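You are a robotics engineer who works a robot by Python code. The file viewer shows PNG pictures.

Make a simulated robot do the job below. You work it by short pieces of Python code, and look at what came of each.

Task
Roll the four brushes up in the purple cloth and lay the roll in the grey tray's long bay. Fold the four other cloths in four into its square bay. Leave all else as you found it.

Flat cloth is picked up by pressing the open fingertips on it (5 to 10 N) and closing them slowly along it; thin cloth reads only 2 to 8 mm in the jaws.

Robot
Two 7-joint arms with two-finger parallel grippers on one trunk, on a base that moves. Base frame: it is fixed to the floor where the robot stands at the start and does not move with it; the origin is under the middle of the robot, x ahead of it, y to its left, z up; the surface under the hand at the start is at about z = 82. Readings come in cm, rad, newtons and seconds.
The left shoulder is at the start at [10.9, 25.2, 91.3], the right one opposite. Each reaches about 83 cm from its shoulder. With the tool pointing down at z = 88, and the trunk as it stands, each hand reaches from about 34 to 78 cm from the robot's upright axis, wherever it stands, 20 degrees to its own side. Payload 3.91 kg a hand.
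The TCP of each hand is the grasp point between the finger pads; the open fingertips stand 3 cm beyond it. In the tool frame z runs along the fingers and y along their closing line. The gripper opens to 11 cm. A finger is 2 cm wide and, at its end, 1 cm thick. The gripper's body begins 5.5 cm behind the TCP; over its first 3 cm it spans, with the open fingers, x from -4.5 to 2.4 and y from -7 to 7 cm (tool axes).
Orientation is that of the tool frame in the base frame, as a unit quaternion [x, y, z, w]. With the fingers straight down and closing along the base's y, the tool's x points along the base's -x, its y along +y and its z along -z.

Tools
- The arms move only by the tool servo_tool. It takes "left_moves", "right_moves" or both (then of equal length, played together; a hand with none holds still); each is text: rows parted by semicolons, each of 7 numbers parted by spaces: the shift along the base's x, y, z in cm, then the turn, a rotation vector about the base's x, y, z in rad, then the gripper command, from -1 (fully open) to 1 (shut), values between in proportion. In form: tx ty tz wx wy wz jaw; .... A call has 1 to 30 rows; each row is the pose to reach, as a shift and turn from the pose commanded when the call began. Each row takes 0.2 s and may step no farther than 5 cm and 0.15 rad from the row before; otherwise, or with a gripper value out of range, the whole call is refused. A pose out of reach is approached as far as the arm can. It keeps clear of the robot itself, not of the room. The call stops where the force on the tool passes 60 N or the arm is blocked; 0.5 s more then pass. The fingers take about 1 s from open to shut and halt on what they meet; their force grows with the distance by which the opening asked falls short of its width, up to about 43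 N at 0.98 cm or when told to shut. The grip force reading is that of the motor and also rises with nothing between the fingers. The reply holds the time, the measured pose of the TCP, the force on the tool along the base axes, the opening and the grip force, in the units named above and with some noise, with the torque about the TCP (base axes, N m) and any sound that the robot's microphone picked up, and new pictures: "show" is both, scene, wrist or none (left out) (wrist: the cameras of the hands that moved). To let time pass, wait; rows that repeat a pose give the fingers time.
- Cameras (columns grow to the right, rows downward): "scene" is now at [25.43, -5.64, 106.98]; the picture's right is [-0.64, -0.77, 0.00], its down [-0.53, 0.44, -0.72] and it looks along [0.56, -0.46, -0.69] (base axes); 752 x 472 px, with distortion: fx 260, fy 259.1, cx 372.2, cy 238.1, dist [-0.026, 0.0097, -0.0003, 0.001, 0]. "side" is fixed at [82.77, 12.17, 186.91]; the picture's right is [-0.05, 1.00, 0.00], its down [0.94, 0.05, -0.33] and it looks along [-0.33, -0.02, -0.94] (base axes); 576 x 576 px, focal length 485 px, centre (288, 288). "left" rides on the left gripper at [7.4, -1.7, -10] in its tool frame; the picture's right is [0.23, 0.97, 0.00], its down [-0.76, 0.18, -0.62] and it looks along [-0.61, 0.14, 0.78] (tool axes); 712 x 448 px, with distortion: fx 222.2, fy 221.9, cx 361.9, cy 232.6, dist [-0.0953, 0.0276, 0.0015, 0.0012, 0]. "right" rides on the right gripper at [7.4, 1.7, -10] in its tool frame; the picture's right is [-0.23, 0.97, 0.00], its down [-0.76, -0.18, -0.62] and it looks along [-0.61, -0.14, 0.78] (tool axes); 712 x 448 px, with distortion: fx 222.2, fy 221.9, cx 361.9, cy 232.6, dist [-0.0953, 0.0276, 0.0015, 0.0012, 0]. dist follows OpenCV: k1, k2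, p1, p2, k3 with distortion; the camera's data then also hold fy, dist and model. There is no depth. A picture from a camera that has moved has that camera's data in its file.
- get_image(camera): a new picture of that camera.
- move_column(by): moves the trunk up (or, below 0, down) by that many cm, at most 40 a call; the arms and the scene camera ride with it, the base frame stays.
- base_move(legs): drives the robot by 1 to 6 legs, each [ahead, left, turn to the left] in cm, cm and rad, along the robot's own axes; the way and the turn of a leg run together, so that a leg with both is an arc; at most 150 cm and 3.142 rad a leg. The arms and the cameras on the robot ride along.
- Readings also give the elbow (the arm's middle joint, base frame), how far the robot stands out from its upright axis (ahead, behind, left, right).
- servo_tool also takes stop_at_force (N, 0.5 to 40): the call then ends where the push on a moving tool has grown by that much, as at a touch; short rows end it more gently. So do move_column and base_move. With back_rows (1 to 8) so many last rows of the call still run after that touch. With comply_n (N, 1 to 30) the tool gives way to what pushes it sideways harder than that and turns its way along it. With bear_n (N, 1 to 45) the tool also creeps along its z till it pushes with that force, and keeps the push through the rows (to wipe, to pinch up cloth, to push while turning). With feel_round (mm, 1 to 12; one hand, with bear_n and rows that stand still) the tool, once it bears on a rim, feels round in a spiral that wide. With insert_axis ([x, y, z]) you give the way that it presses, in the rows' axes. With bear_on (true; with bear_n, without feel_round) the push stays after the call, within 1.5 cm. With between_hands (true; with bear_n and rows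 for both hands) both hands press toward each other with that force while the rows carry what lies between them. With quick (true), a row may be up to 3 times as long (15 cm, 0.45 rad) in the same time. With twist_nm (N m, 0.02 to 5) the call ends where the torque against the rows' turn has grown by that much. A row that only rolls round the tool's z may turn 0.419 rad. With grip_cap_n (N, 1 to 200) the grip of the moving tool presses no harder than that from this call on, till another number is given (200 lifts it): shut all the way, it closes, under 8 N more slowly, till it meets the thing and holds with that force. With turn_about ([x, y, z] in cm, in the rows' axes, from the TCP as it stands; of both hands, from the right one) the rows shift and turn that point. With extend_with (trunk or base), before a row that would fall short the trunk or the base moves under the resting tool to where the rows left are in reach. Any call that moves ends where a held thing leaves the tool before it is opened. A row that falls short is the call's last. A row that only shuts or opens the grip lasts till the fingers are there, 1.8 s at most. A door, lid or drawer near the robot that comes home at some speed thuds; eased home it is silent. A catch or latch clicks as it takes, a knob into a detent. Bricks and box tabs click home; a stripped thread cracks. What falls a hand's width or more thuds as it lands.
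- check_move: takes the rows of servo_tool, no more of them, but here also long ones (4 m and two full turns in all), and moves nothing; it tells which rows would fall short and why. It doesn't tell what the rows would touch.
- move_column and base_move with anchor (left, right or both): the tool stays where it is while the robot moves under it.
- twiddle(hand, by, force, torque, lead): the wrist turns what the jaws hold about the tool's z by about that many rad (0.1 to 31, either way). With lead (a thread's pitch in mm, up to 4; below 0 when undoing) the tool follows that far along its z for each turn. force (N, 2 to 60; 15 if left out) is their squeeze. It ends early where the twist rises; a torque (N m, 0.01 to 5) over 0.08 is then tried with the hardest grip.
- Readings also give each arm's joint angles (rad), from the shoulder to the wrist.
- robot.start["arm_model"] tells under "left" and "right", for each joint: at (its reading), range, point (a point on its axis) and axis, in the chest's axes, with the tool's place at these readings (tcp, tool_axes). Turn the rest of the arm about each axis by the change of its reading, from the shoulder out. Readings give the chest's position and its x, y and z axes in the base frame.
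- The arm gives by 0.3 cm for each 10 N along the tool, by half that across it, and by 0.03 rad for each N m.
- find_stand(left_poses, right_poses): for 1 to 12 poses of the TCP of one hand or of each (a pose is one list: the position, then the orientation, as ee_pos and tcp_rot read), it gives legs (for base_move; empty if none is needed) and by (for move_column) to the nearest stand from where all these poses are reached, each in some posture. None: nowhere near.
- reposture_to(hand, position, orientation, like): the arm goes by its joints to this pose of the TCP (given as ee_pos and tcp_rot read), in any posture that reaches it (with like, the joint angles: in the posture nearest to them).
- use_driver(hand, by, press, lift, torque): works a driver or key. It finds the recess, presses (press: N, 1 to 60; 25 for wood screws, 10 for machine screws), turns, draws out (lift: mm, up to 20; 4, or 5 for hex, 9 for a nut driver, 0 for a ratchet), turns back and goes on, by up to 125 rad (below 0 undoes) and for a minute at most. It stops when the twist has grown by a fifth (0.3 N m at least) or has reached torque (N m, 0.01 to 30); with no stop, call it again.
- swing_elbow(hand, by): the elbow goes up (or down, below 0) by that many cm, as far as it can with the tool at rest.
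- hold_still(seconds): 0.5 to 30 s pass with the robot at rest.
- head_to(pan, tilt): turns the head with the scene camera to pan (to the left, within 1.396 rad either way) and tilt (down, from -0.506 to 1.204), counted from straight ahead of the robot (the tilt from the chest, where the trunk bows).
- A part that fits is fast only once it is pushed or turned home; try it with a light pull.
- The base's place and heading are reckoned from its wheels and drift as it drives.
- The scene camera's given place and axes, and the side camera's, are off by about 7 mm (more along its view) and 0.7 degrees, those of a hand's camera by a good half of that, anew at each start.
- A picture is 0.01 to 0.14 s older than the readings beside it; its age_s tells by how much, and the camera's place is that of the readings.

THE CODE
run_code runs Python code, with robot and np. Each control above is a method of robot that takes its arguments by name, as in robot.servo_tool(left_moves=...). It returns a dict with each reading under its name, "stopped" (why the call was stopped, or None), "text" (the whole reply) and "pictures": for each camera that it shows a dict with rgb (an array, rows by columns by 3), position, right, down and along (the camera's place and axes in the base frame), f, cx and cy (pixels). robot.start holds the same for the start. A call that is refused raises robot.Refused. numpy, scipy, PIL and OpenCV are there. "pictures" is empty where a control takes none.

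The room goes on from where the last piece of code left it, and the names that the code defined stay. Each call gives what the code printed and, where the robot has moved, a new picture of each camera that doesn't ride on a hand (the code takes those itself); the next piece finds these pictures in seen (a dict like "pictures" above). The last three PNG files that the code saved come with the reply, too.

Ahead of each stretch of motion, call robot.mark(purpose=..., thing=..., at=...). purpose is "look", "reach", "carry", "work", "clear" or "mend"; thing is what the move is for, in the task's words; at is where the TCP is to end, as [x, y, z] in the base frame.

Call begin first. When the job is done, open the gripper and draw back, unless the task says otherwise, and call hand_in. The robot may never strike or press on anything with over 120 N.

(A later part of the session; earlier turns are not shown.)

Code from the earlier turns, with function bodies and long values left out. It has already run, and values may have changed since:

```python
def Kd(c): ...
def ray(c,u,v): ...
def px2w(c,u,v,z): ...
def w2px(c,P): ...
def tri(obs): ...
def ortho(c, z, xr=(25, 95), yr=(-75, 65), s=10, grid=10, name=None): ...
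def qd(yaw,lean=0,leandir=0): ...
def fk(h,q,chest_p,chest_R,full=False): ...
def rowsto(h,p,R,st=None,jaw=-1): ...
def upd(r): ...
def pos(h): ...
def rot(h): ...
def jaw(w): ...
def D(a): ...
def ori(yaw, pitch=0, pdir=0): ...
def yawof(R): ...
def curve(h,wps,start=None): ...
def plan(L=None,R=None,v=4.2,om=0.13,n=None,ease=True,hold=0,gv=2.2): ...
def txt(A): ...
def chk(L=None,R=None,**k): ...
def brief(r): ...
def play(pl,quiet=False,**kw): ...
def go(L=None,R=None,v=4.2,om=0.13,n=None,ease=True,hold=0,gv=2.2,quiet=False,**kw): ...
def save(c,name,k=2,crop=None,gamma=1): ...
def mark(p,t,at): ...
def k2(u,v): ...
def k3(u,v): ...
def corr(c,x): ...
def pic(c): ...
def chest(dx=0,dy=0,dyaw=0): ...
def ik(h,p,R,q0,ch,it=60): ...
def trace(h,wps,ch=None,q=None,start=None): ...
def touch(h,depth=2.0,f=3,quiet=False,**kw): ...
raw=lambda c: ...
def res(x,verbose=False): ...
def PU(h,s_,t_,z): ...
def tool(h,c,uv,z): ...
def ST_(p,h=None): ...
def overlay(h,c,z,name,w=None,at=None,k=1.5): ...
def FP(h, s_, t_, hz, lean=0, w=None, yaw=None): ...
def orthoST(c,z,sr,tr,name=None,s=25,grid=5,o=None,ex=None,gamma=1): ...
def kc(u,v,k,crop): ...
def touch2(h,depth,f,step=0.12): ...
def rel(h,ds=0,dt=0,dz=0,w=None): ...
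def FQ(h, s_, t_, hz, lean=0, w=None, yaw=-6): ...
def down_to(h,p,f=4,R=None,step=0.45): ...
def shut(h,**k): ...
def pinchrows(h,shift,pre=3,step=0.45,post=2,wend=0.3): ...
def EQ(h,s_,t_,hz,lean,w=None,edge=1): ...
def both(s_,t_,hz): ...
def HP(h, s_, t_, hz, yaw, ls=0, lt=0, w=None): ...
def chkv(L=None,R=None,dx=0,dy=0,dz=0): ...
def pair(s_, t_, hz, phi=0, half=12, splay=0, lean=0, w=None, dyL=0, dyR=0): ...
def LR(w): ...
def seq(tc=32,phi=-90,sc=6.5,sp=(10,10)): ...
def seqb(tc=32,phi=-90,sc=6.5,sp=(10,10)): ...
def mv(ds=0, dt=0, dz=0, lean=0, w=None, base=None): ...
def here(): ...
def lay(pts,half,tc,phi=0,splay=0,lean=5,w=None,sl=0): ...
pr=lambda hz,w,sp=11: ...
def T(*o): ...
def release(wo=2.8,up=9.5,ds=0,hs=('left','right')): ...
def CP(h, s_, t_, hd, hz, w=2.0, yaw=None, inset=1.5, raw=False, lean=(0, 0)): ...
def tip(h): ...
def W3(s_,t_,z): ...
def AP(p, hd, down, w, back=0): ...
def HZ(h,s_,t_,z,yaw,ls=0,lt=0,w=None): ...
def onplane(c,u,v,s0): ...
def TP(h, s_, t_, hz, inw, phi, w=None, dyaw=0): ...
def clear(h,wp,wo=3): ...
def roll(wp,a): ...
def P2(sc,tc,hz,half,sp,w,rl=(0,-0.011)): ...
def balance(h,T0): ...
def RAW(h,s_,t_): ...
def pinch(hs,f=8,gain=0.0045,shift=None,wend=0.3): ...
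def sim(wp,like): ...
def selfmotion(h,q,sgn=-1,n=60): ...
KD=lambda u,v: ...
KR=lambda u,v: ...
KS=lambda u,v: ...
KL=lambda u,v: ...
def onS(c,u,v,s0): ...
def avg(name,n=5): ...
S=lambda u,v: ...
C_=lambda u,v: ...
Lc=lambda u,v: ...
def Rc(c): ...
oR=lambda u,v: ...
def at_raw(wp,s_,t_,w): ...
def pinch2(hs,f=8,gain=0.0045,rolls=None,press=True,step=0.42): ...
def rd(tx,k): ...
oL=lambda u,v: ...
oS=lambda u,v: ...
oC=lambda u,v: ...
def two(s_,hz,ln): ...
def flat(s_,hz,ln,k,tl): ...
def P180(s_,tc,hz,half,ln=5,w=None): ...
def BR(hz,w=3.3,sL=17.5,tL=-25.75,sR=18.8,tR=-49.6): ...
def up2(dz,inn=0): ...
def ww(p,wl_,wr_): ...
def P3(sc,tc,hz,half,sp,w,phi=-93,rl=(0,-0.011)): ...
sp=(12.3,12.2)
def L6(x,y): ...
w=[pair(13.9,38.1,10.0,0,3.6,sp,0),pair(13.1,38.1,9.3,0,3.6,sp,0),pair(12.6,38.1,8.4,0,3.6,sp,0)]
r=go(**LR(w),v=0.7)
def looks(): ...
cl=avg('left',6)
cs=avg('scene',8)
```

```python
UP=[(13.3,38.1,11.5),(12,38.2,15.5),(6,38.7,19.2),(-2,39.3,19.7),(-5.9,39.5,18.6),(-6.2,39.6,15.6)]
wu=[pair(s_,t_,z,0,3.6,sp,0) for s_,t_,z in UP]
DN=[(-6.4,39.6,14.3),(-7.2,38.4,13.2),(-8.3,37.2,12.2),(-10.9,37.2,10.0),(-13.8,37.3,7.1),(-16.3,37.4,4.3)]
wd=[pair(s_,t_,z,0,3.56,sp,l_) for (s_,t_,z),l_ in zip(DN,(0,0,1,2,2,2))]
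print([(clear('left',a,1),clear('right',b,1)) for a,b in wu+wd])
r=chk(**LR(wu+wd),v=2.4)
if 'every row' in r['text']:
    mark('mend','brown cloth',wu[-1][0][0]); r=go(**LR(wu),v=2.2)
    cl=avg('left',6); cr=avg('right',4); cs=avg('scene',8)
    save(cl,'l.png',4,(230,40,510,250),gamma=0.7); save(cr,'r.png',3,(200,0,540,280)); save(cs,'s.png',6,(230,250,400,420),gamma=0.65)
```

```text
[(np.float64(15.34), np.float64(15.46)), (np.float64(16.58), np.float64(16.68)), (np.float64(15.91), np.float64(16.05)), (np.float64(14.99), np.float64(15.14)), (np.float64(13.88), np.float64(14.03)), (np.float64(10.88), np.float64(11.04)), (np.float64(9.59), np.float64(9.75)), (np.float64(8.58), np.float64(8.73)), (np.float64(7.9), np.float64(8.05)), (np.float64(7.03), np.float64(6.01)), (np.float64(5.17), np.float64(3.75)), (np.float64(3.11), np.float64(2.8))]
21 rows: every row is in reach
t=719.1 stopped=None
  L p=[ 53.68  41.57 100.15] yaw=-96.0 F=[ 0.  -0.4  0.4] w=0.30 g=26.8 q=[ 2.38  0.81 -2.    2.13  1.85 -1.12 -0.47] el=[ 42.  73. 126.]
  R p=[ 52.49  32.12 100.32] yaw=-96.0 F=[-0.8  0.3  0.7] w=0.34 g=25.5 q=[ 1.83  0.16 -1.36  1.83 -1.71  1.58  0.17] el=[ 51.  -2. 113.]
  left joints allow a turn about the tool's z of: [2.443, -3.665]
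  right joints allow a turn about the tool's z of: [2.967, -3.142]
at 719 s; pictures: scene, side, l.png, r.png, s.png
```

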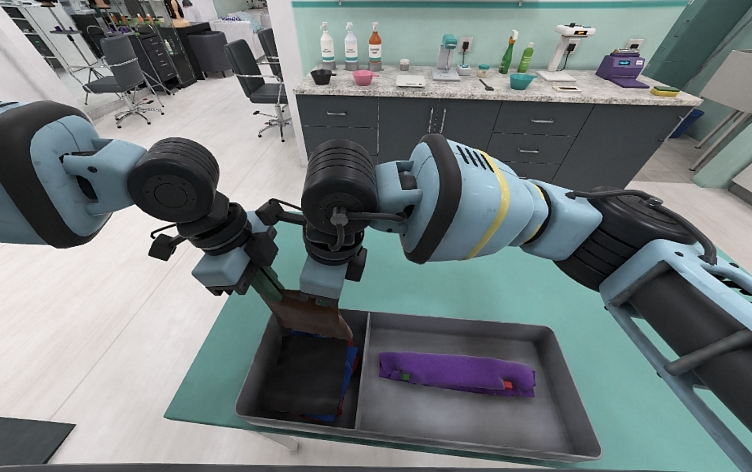

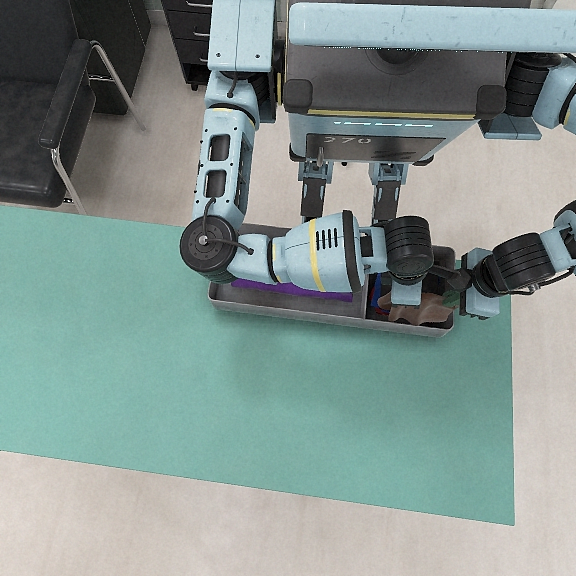

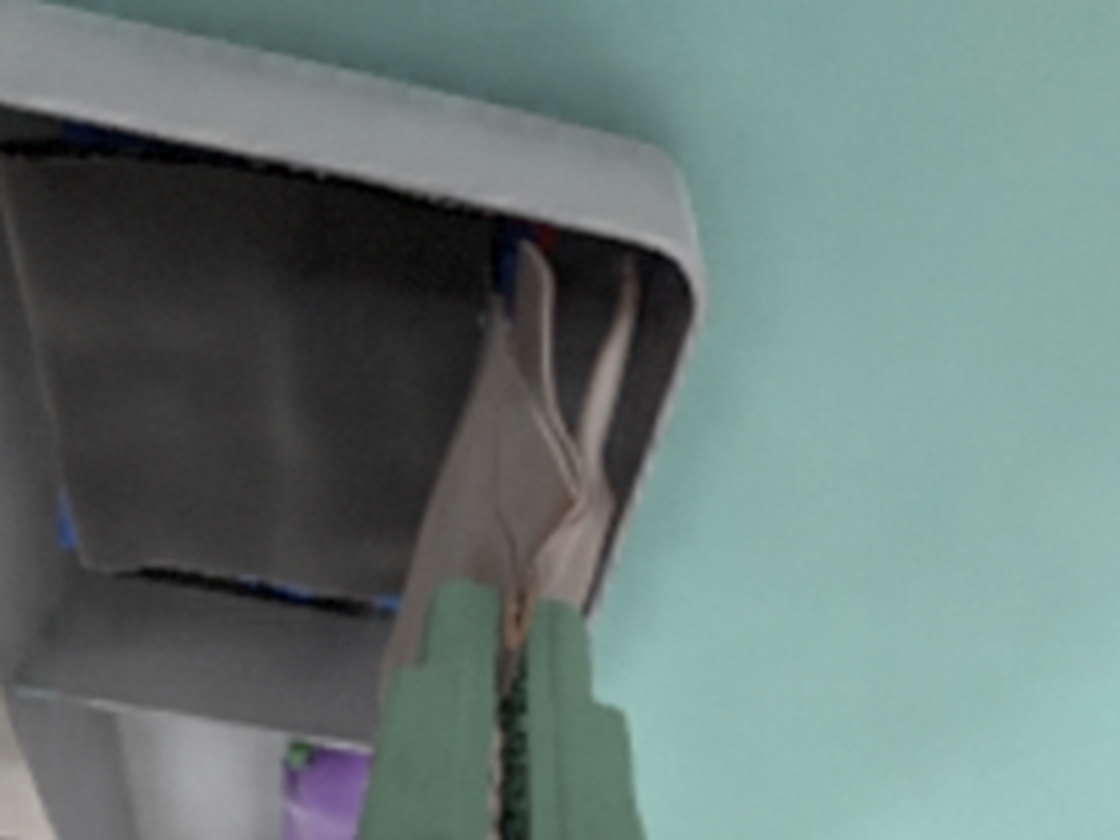

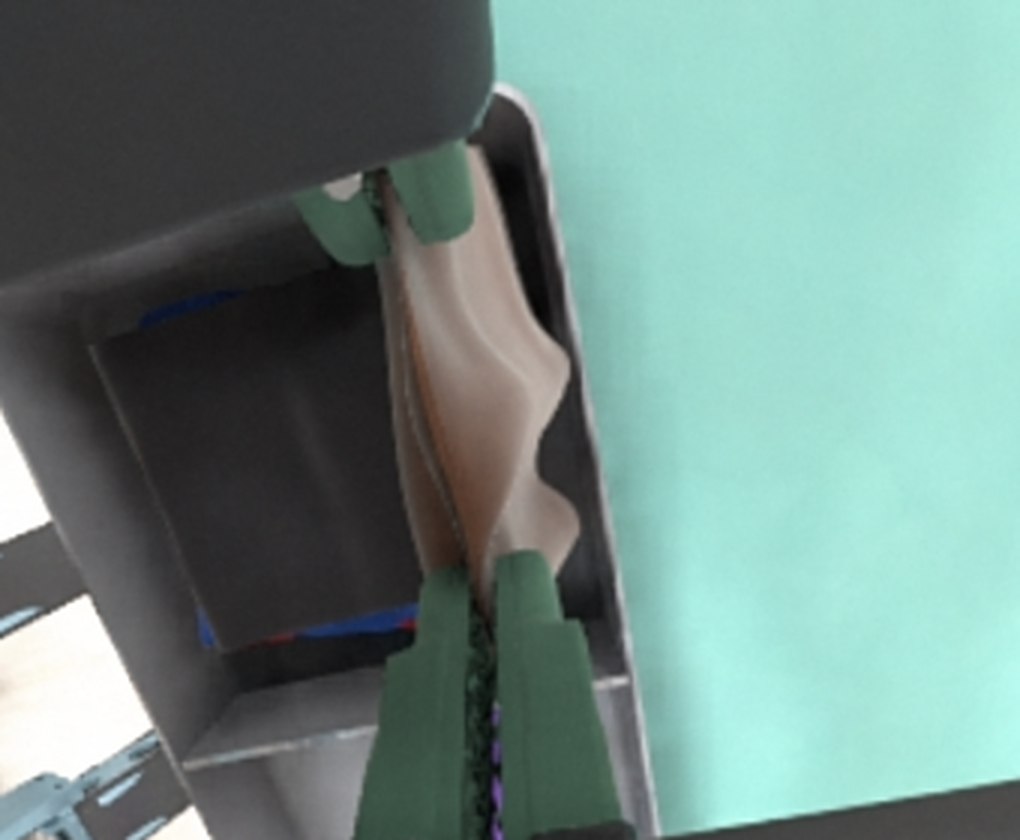

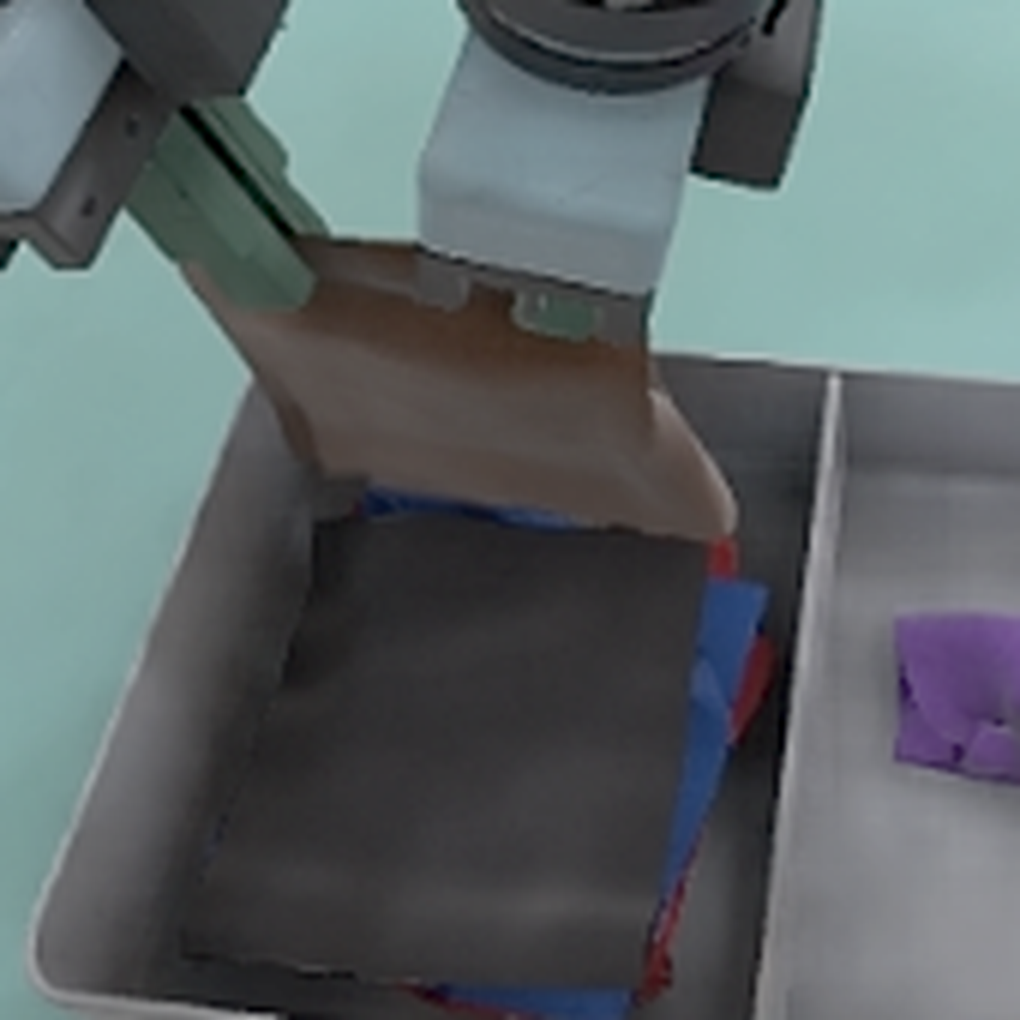

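```python
DN=[(-6.5,39.6,14.8),(-7.8,38.4,14.0),(-9.1,37.2,13.0),(-11.2,37.1,10.8),(-14,37.2,7.6),(-16.4,37.3,4.3)]
wd=[pair(s_,t_,z,0,3.58,sp,l_) for (s_,t_,z),l_ in zip(DN,(0,0,1,2,2,2))]
r=chk(**LR(wd),v=1.2)
if 'every row' in r['text']:
    mark('mend','brown cloth',wd[-1][0][0]); r=go(**LR(wd[:4]),v=1.1)
    cl=avg('left',6); cr=avg('right',4); cd=avg('side',8)
    save(cl,'l.png',4,(260,60,520,260),gamma=0.7); save(cr,'r.png',3,(200,0,540,280),gamma=0.8); save(cd,'s.png',8,(350,240,470,345),gamma=0.65)
```

```text
16 rows: every row is in reach
t=722.8 stopped=None
  L p=[48.37 39.54 95.39] yaw=-96.6 F=[ 0.4 -0.9  0.5] w=0.30 g=26.4 q=[ 2.36  0.75 -2.09  2.32  1.61 -0.99 -0.19] el=[ 43.  72. 125.]
  R p=[47.15 30.16 95.53] yaw=-95.9 F=[-0.6  0.8  0.6] w=0.34 g=25.0 q=[ 1.74  0.23 -1.45  2.07 -1.85  1.55  0.34] el=[ 50.  -4. 109.]
  left joints allow a turn about the tool's z of: [2.793, -3.142]
  right joints allow a turn about the tool's z of: [2.793, -3.316]
at 723 s; pictures: scene, side, l.png, r.png, s.png
```

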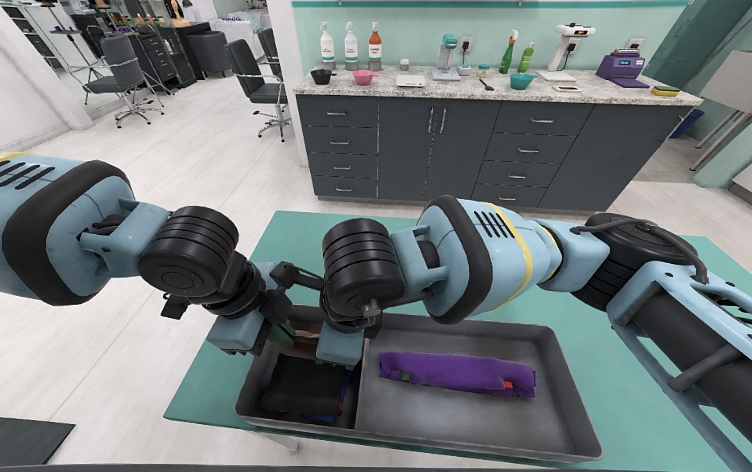

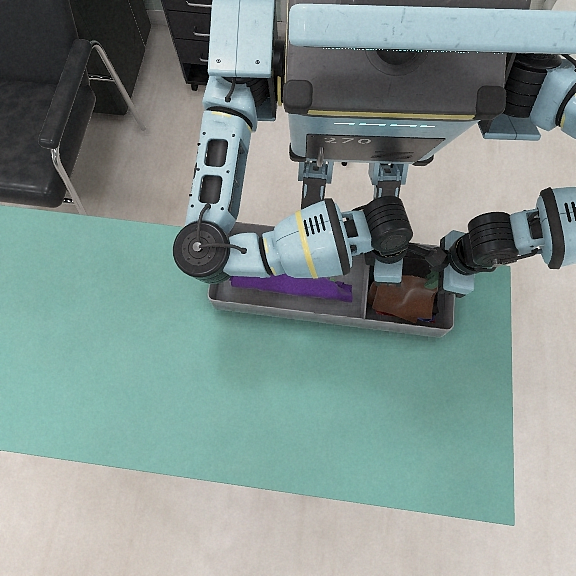

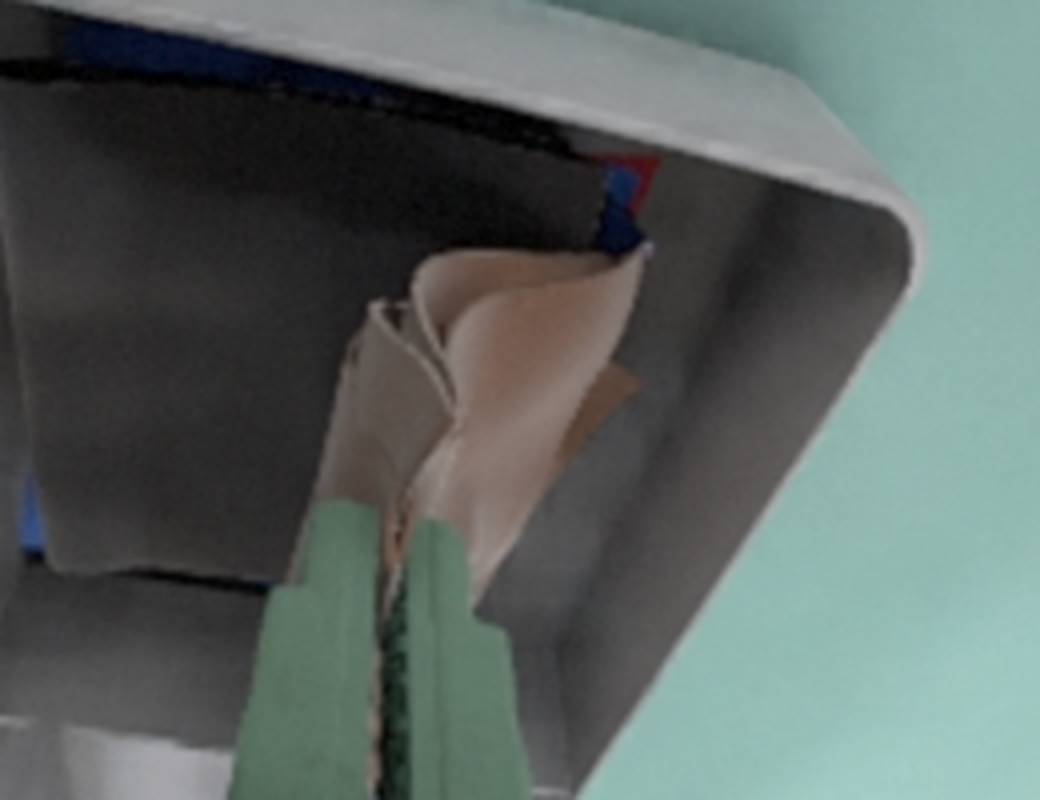

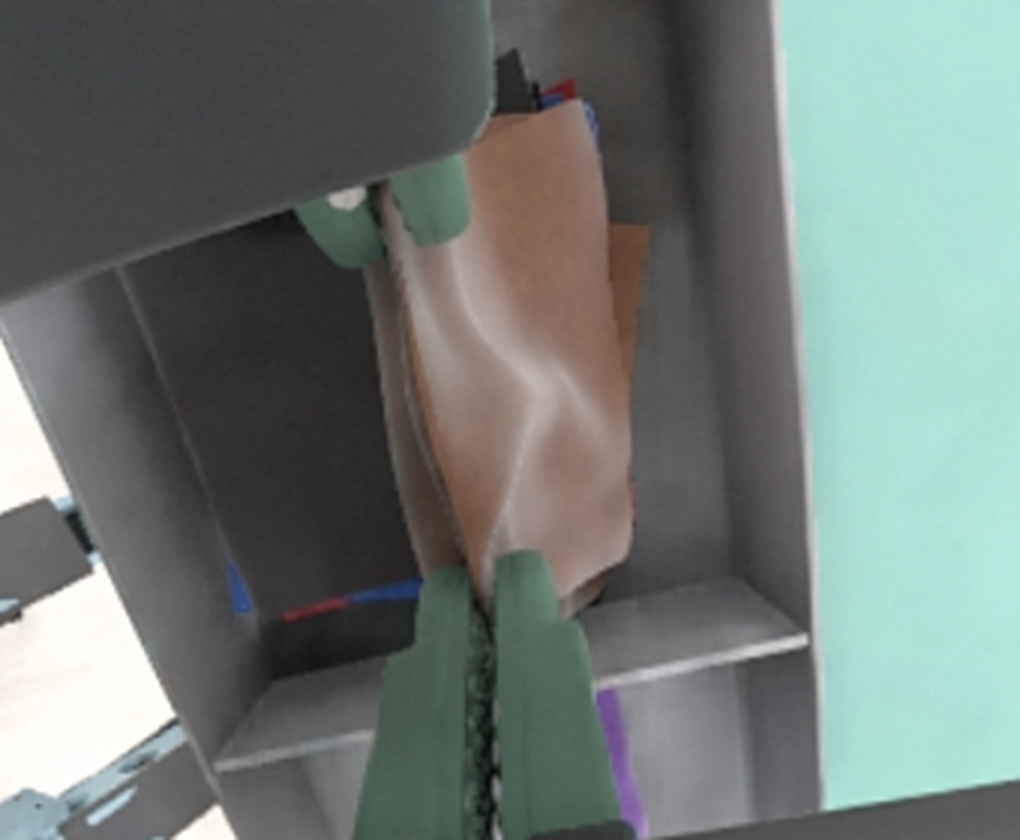

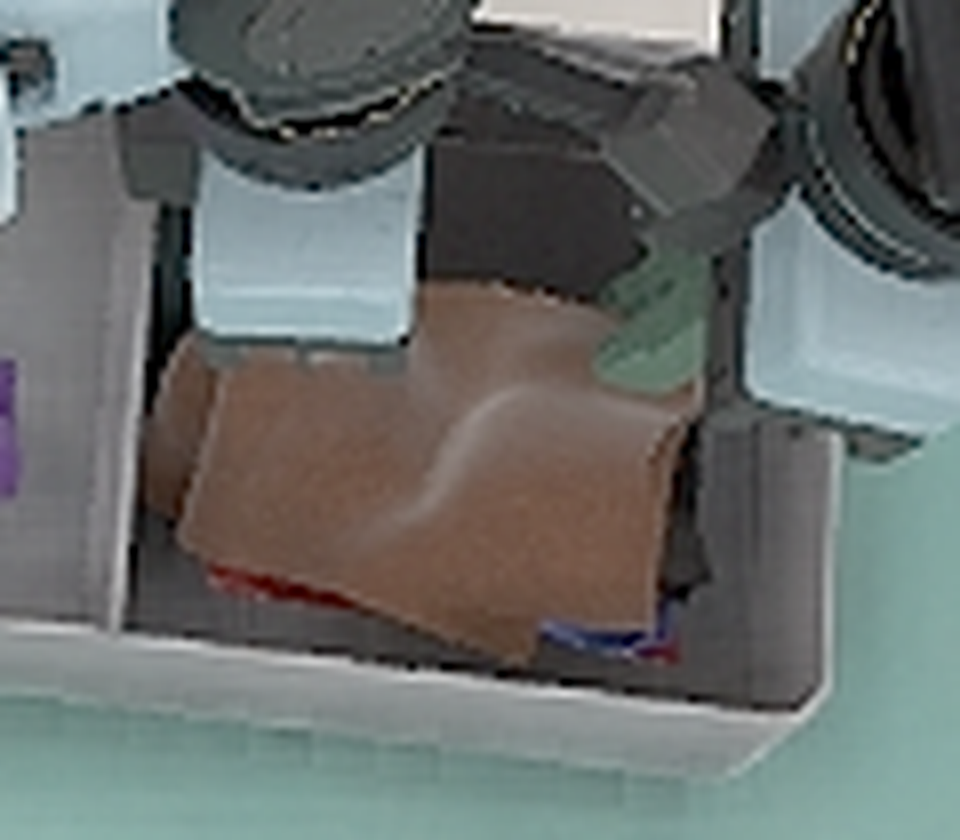

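```python
def baylook(z=83.8):
    cr=avg('right',5); cd=avg('side',8); cl=avg('left',5)
    orthoST(cr,z,(-20,-2),(27,49),'r.png',s=40,grid=2,gamma=0.75); orthoST(cd,z,(-20,-2),(27,49),'s.png',s=40,grid=2,gamma=0.7)
    return cl,cr,cd
cl,cr,cd=baylook(); import shutil; shutil.copy('r.png','r0.png')
w=[pair(-11.4,35.9,10.8,0,3.58,sp,2)]
print([(clear('left',a,1),clear('right',b,1)) for a,b in w])
mark('mend','brown cloth',w[-1][0][0]); r=go(**LR(w),v=0.7)
cl,cr,cd=baylook()
```

```text
[(np.float64(8.31), np.float64(6.31))]
t=724.0 stopped=None
  L p=[48.04 38.44 95.37] yaw=-96.3 F=[-0.4 -1.3  0.5] w=0.30 g=27.0 q=[ 2.35  0.72 -2.08  2.33  1.58 -0.98 -0.14] el=[ 44.  71. 125.]
  R p=[46.81 29.05 95.51] yaw=-95.5 F=[-0.6  1.7  0.6] w=0.34 g=25.1 q=[ 1.74  0.26 -1.45  2.1  -1.85  1.55  0.34] el=[ 50.  -5. 109.]
  left joints allow a turn about the tool's z of: [2.793, -3.142]
  right joints allow a turn about the tool's z of: [2.793, -3.316]
at 724 s; pictures: scene, side, r0.png, r.png, s.png
```

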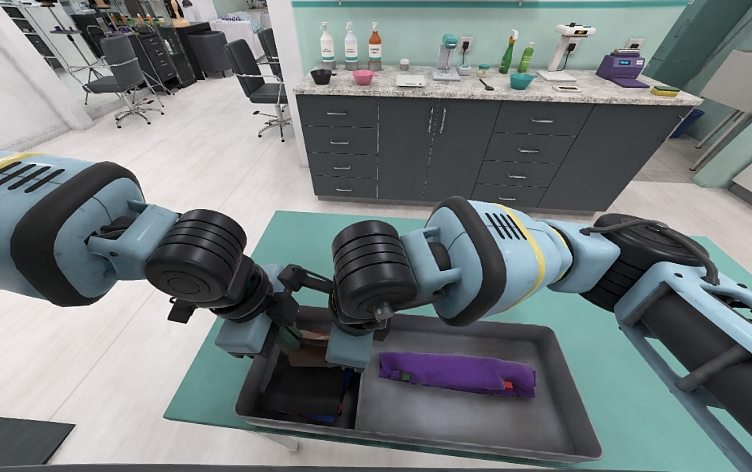

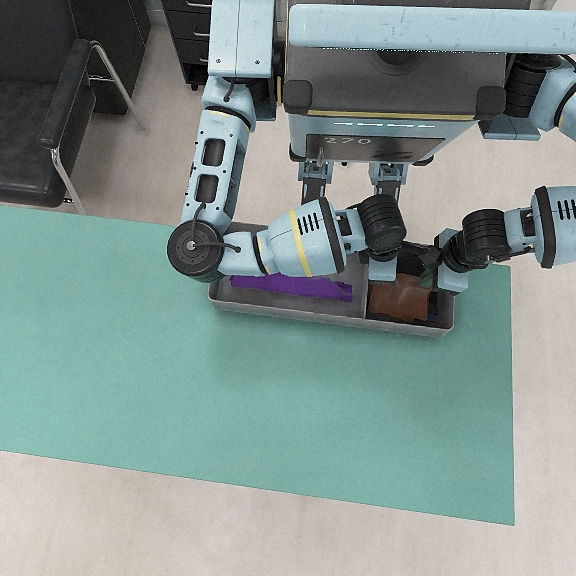

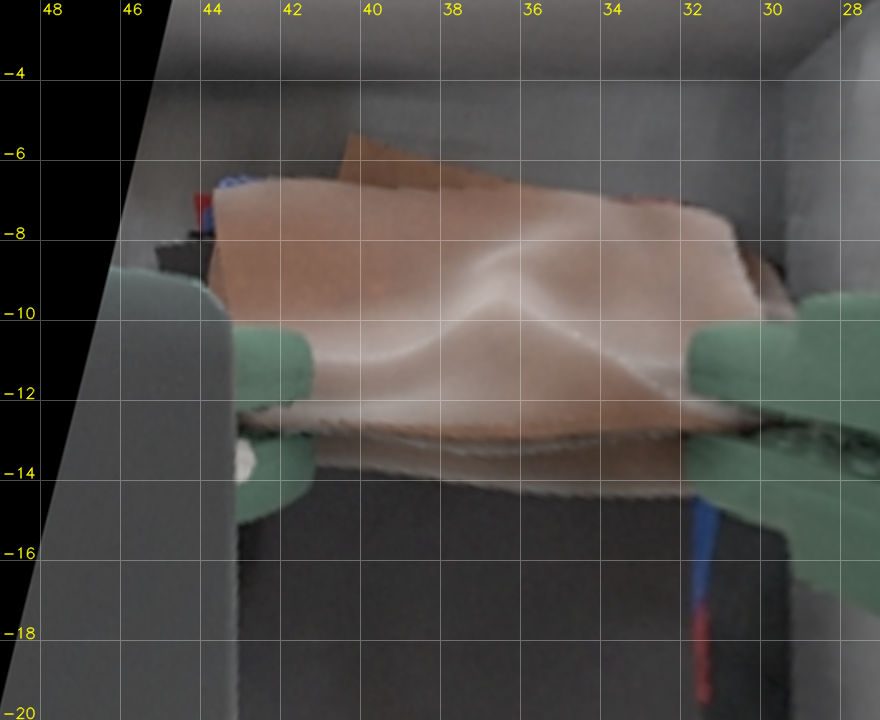

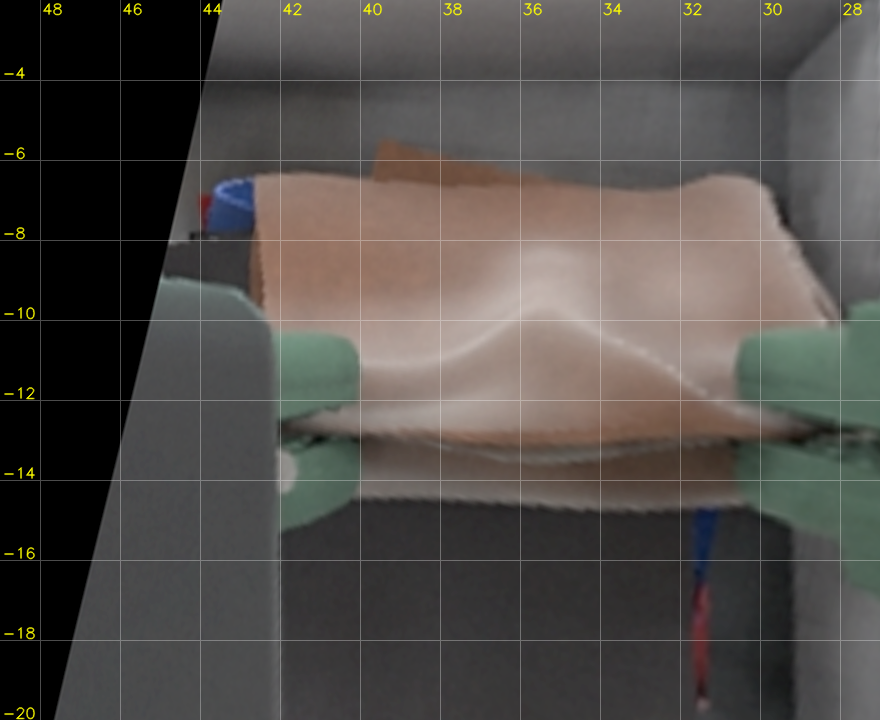

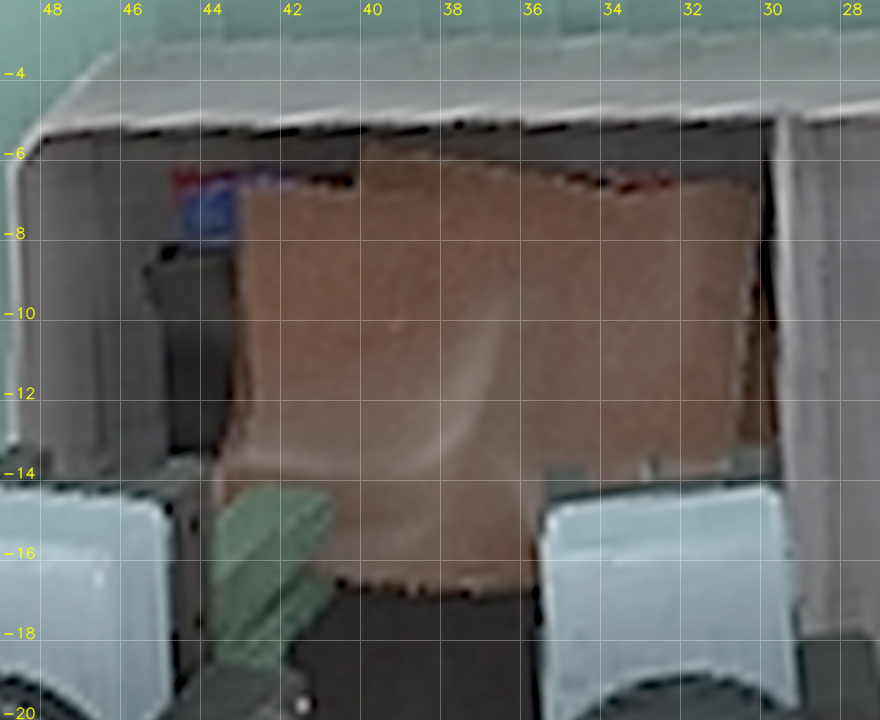

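```python
w=[pair(-13.2,35.9,7.9,0,3.56,sp,2),pair(-15.4,36.2,4.4,0,3.54,sp,2)]
print([(clear('left',a,1),clear('right',b,1)) for a,b in w])
r=chk(**LR(w),v=1.2)
if 'every row' in r['text']:
    mark('carry','brown cloth',w[-1][0][0]); r=go(**LR(w),v=1.2)
    cl,cr,cd=baylook(84); save(cl,'l.png',3,(240,100,580,320),gamma=0.7)
```

```text
[(np.float64(6.78), np.float64(3.56)), (np.float64(4.01), np.float64(1.67))]
8 rows: every row is in reach
t=726.1 stopped=None
  L p=[44.06 39.06 88.98] yaw=-96.5 F=[-0.2 -0.9  0.8] w=0.30 g=26.9 q=[ 2.2   0.71 -2.19  2.41  1.27 -0.92  0.05] el=[ 45.  71. 121.]
  R p=[42.85 29.71 89.16] yaw=-95.7 F=[-0.6  0.9  0.8] w=0.34 g=25.3 q=[ 1.62  0.23 -1.58  2.15 -2.03  1.5   0.43] el=[ 49.  -4. 105.]
  left joints allow a turn about the tool's z of: [3.142, -2.967]
  right joints allow a turn about the tool's z of: [2.967, -3.665]
at 726 s; pictures: scene, side, r.png, s.png, l.png
```

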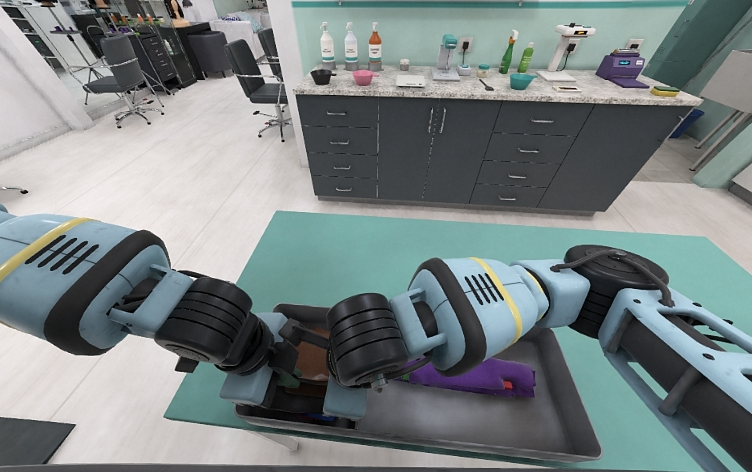

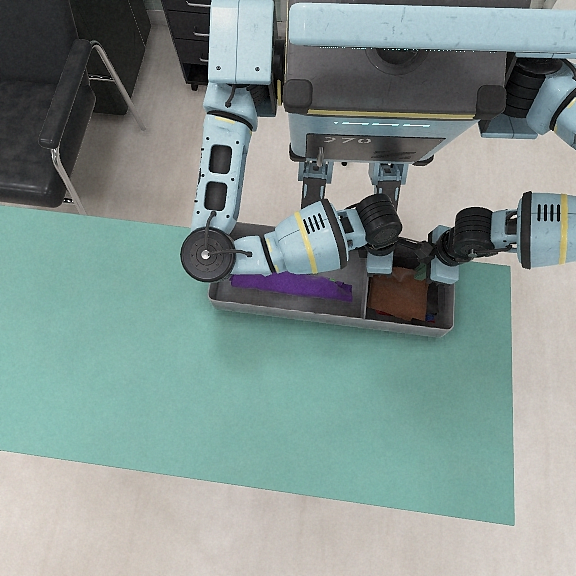

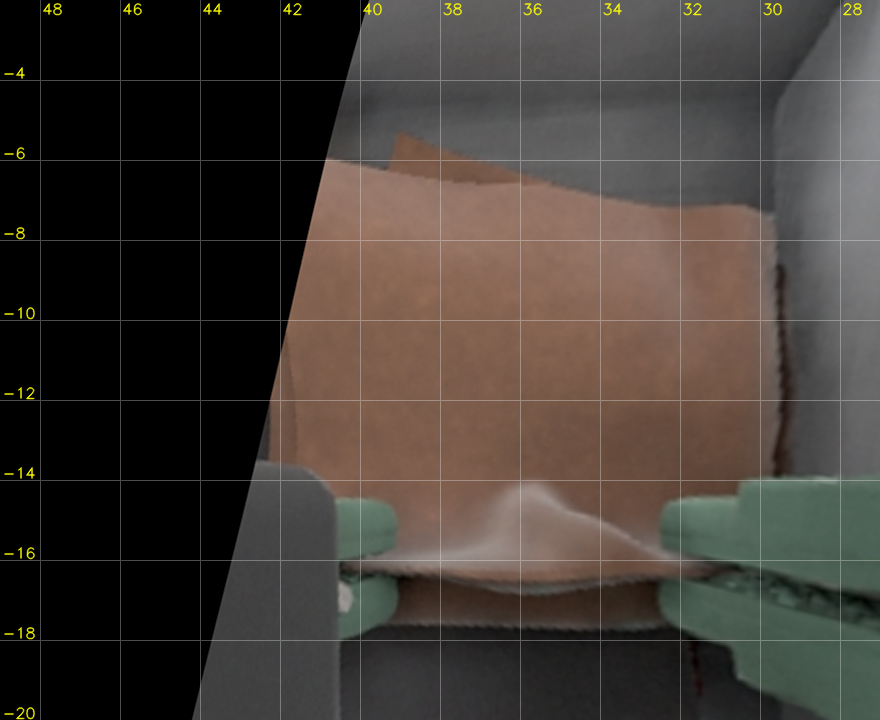

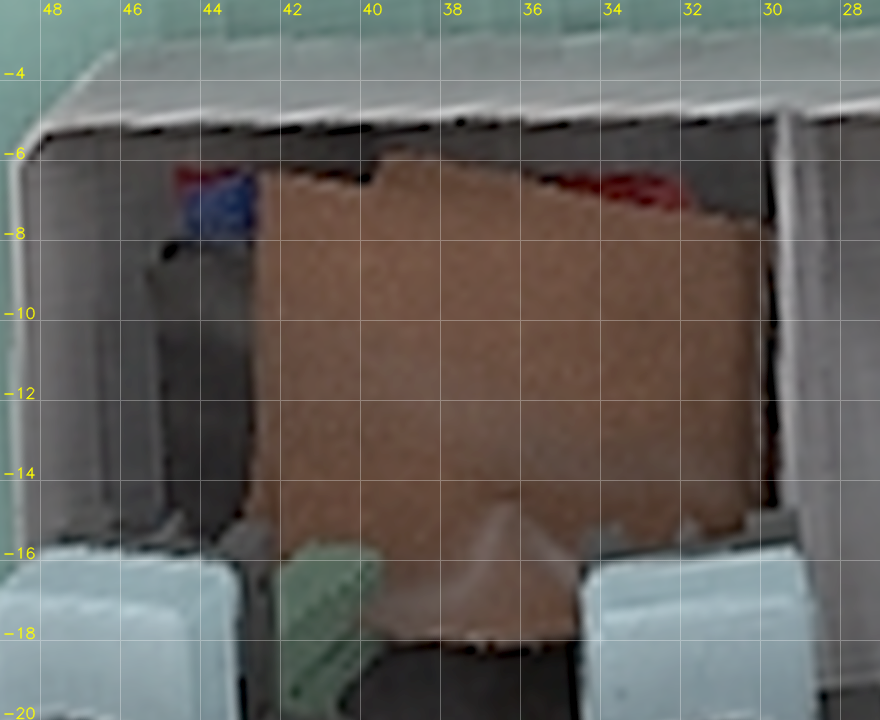

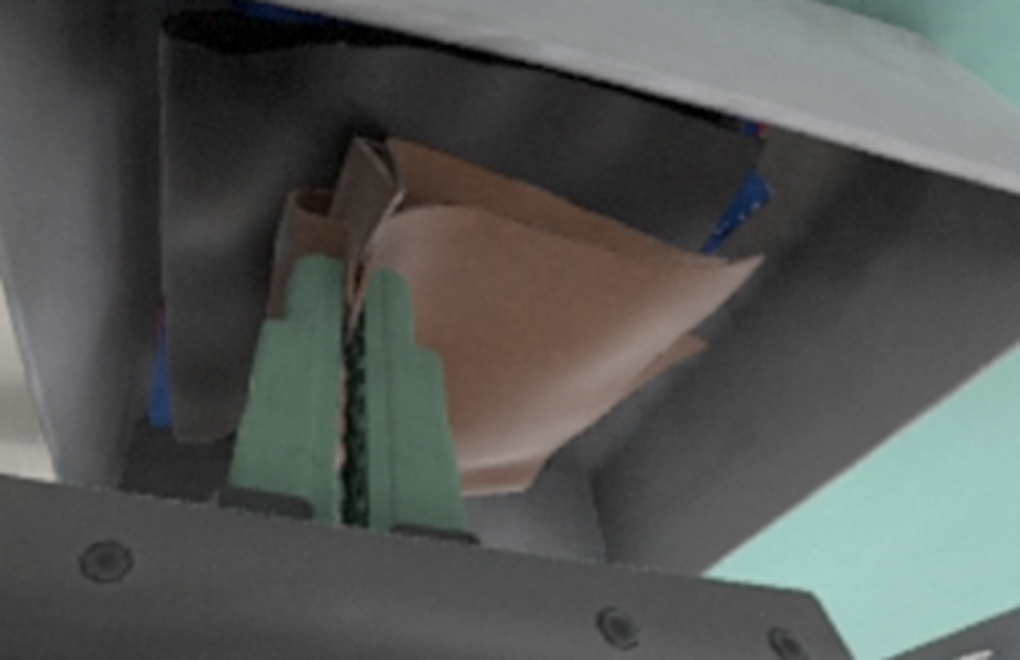

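```python
b0=here()
w=[mv(0,0,0,0,1.4,b0),mv(-0.6,0.05,0.05,-1.5,1.4,b0),mv(-2.8,0.2,0.3,-6.5,1.4,b0),mv(-2.8,0.3,3.3,-6.5,1.5,b0),mv(-1.2,0.5,7.5,-4.5,2.4,b0)]
print([(clear('left',a,1.5),clear('right',b,1.5)) for a,b in w])
r=chk(**LR(w),v=1.4,ease=False)
if 'every row' in r['text'] and min(min(clear('left',a,1.5),clear('right',b,1.5)) for a,b in w)>0.7:
    mark('clear','brown cloth',w[-1][0][0]); r=go(**LR(w),v=1.4,ease=False)
    cl,cr,cd=baylook(84); save(cl,'l.png',3,(240,60,580,300),gamma=0.7)
```

```text
[(np.float64(3.73), np.float64(1.63)), (np.float64(3.2), np.float64(1.7)), (np.float64(1.22), np.float64(1.28)), (np.float64(3.39), np.float64(3.56)), (np.float64(7.78), np.float64(7.57))]
8 rows: every row is in reach
t=728.0 stopped=None
  L p=[43.17 39.7  96.56] yaw=-95.3 F=[0.4 0.2 0.5] w=2.39 g=0.0 q=[ 2.39  0.78 -2.08  2.45  1.67 -1.01 -0.1 ] el=[ 42.  73. 126.]
  R p=[41.89 30.28 96.69] yaw=-96.3 F=[-0.7  0.2  0.4] w=2.36 g=0.0 q=[ 1.71  0.19 -1.41  2.17 -1.78  1.59  0.46] el=[ 50.  -3. 109.]
  left joints allow a turn about the tool's z of: [2.793, -3.142]
  right joints allow a turn about the tool's z of: [2.618, -3.491]
at 728 s; pictures: scene, side, r.png, s.png, l.png
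```

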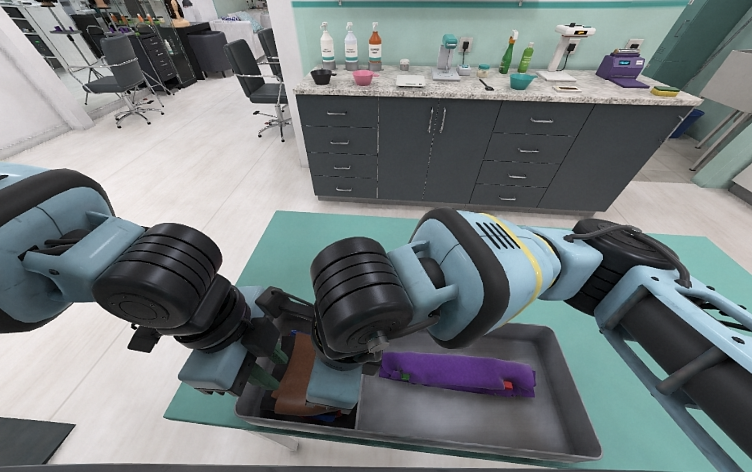

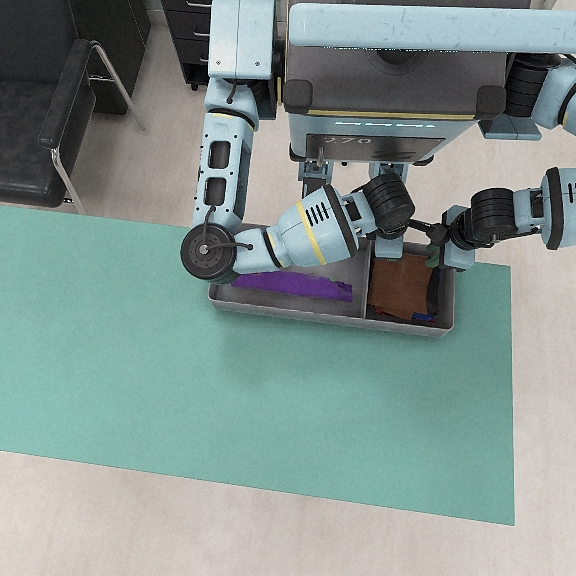

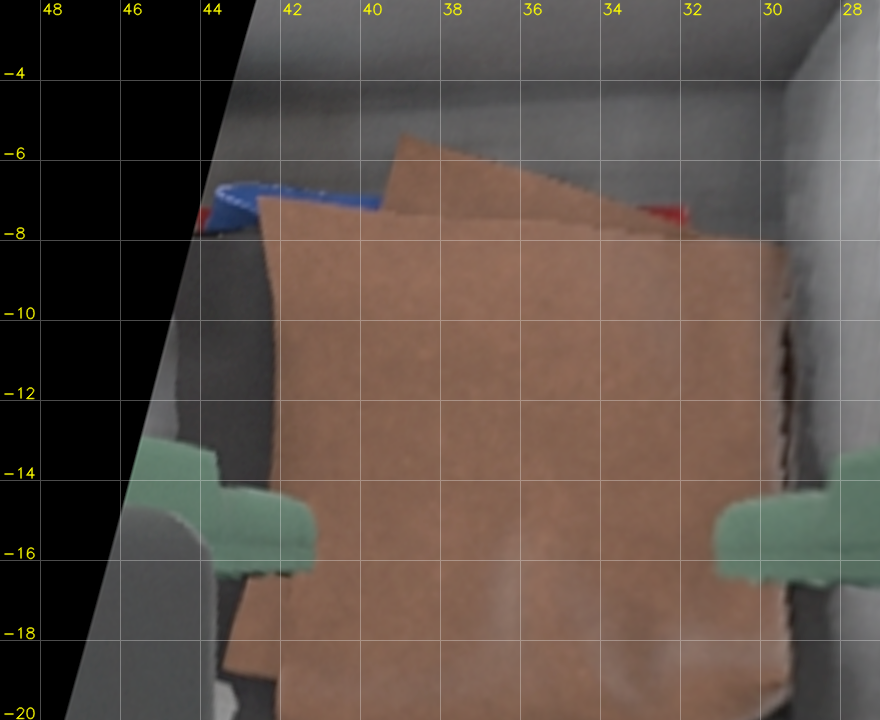

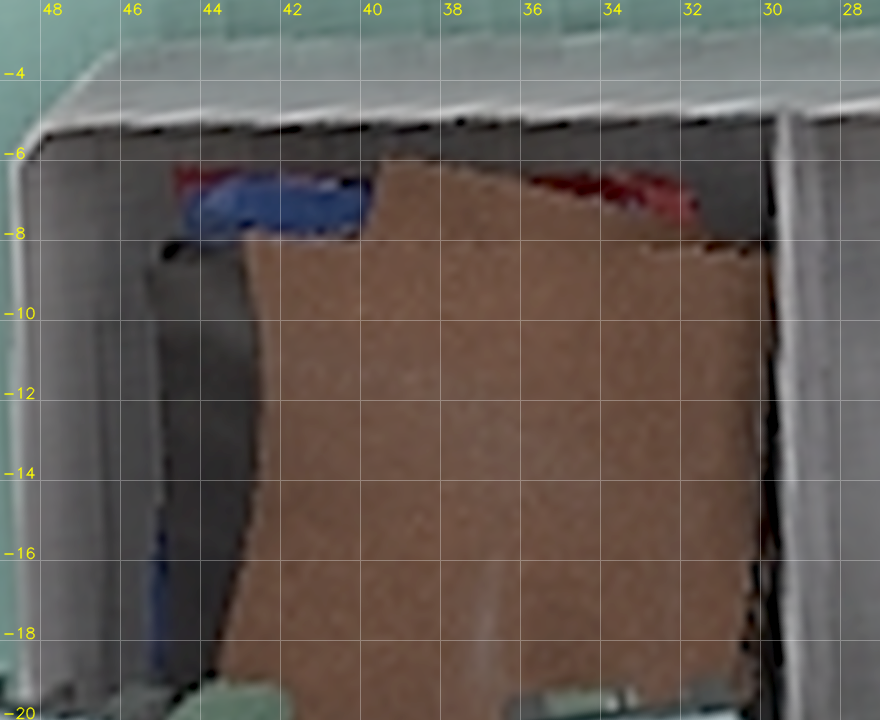

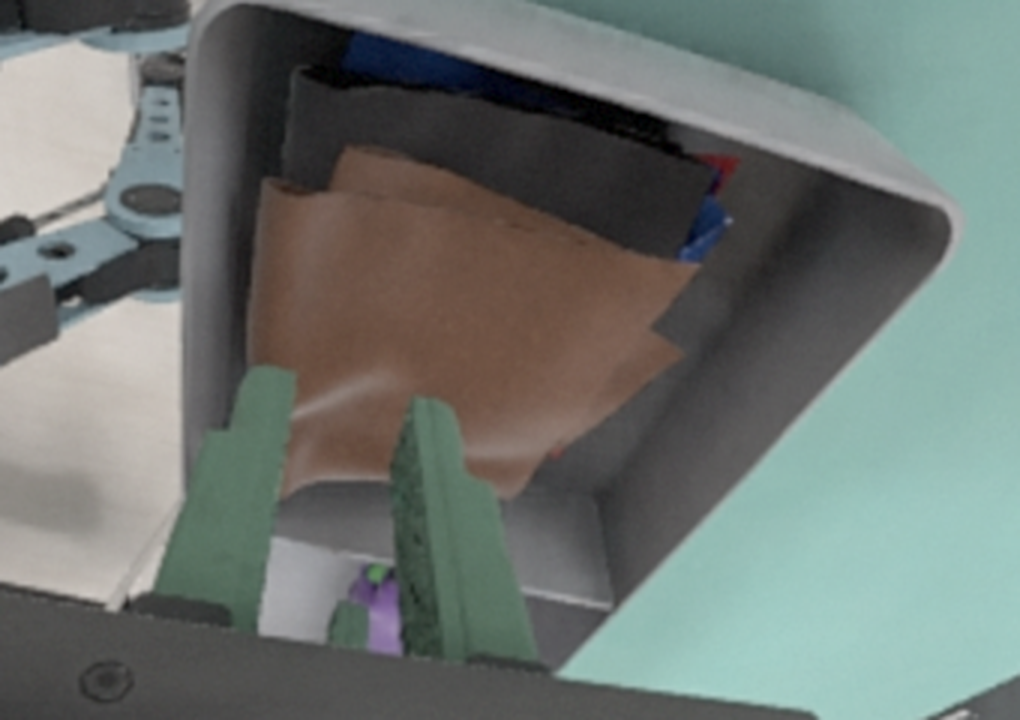

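```python
L=[HP('left',-13,46,16,-96,0,-8,6),HP('left',-8,54,19,-96,0,0,11)]
R=[HP('right',-12,22,16,-96,0,8,6),HP('right',-5,-3,19,-96,0,0,11)]
r=chk(L,R)
if 'every row' in r['text']:
    mark('clear','brown cloth',L[-1][0]); r=go(L,R)
    cs=avg('scene',8); cd=avg('side',8)
    save(cs,'s.png',3.4,(215,280,625,472),gamma=0.75); save(cd,'d.png',5,(195,205,475,350),gamma=0.75)
    cl=avg('left',5); save(cl,'l.png',2,gamma=0.75)
```

```text
11 rows: every row is in reach
t=730.6 stopped=None
  L p=[ 52.97  51.89 103.62] yaw=-96.3 F=[0.1 0.2 0.2] w=10.83 g=0.1 q=[ 2.57  0.99 -2.08  2.17  1.83 -1.39 -0.6 ] el=[ 36.  77. 127.]
  R p=[ 49.62  -6.16 103.77] yaw=-96.1 F=[-0.7  0.2  0.6] w=10.79 g=0.0 q=[ 1.78  1.24 -1.14  2.27 -1.47  1.79 -0.45] el=[ 31. -30. 116.]
  left joints allow a turn about the tool's z of: [2.443, -3.665]
  right joints allow a turn about the tool's z of: [3.316, -2.443]
at 731 s; pictures: scene, side, s.png, d.png, l.png
```

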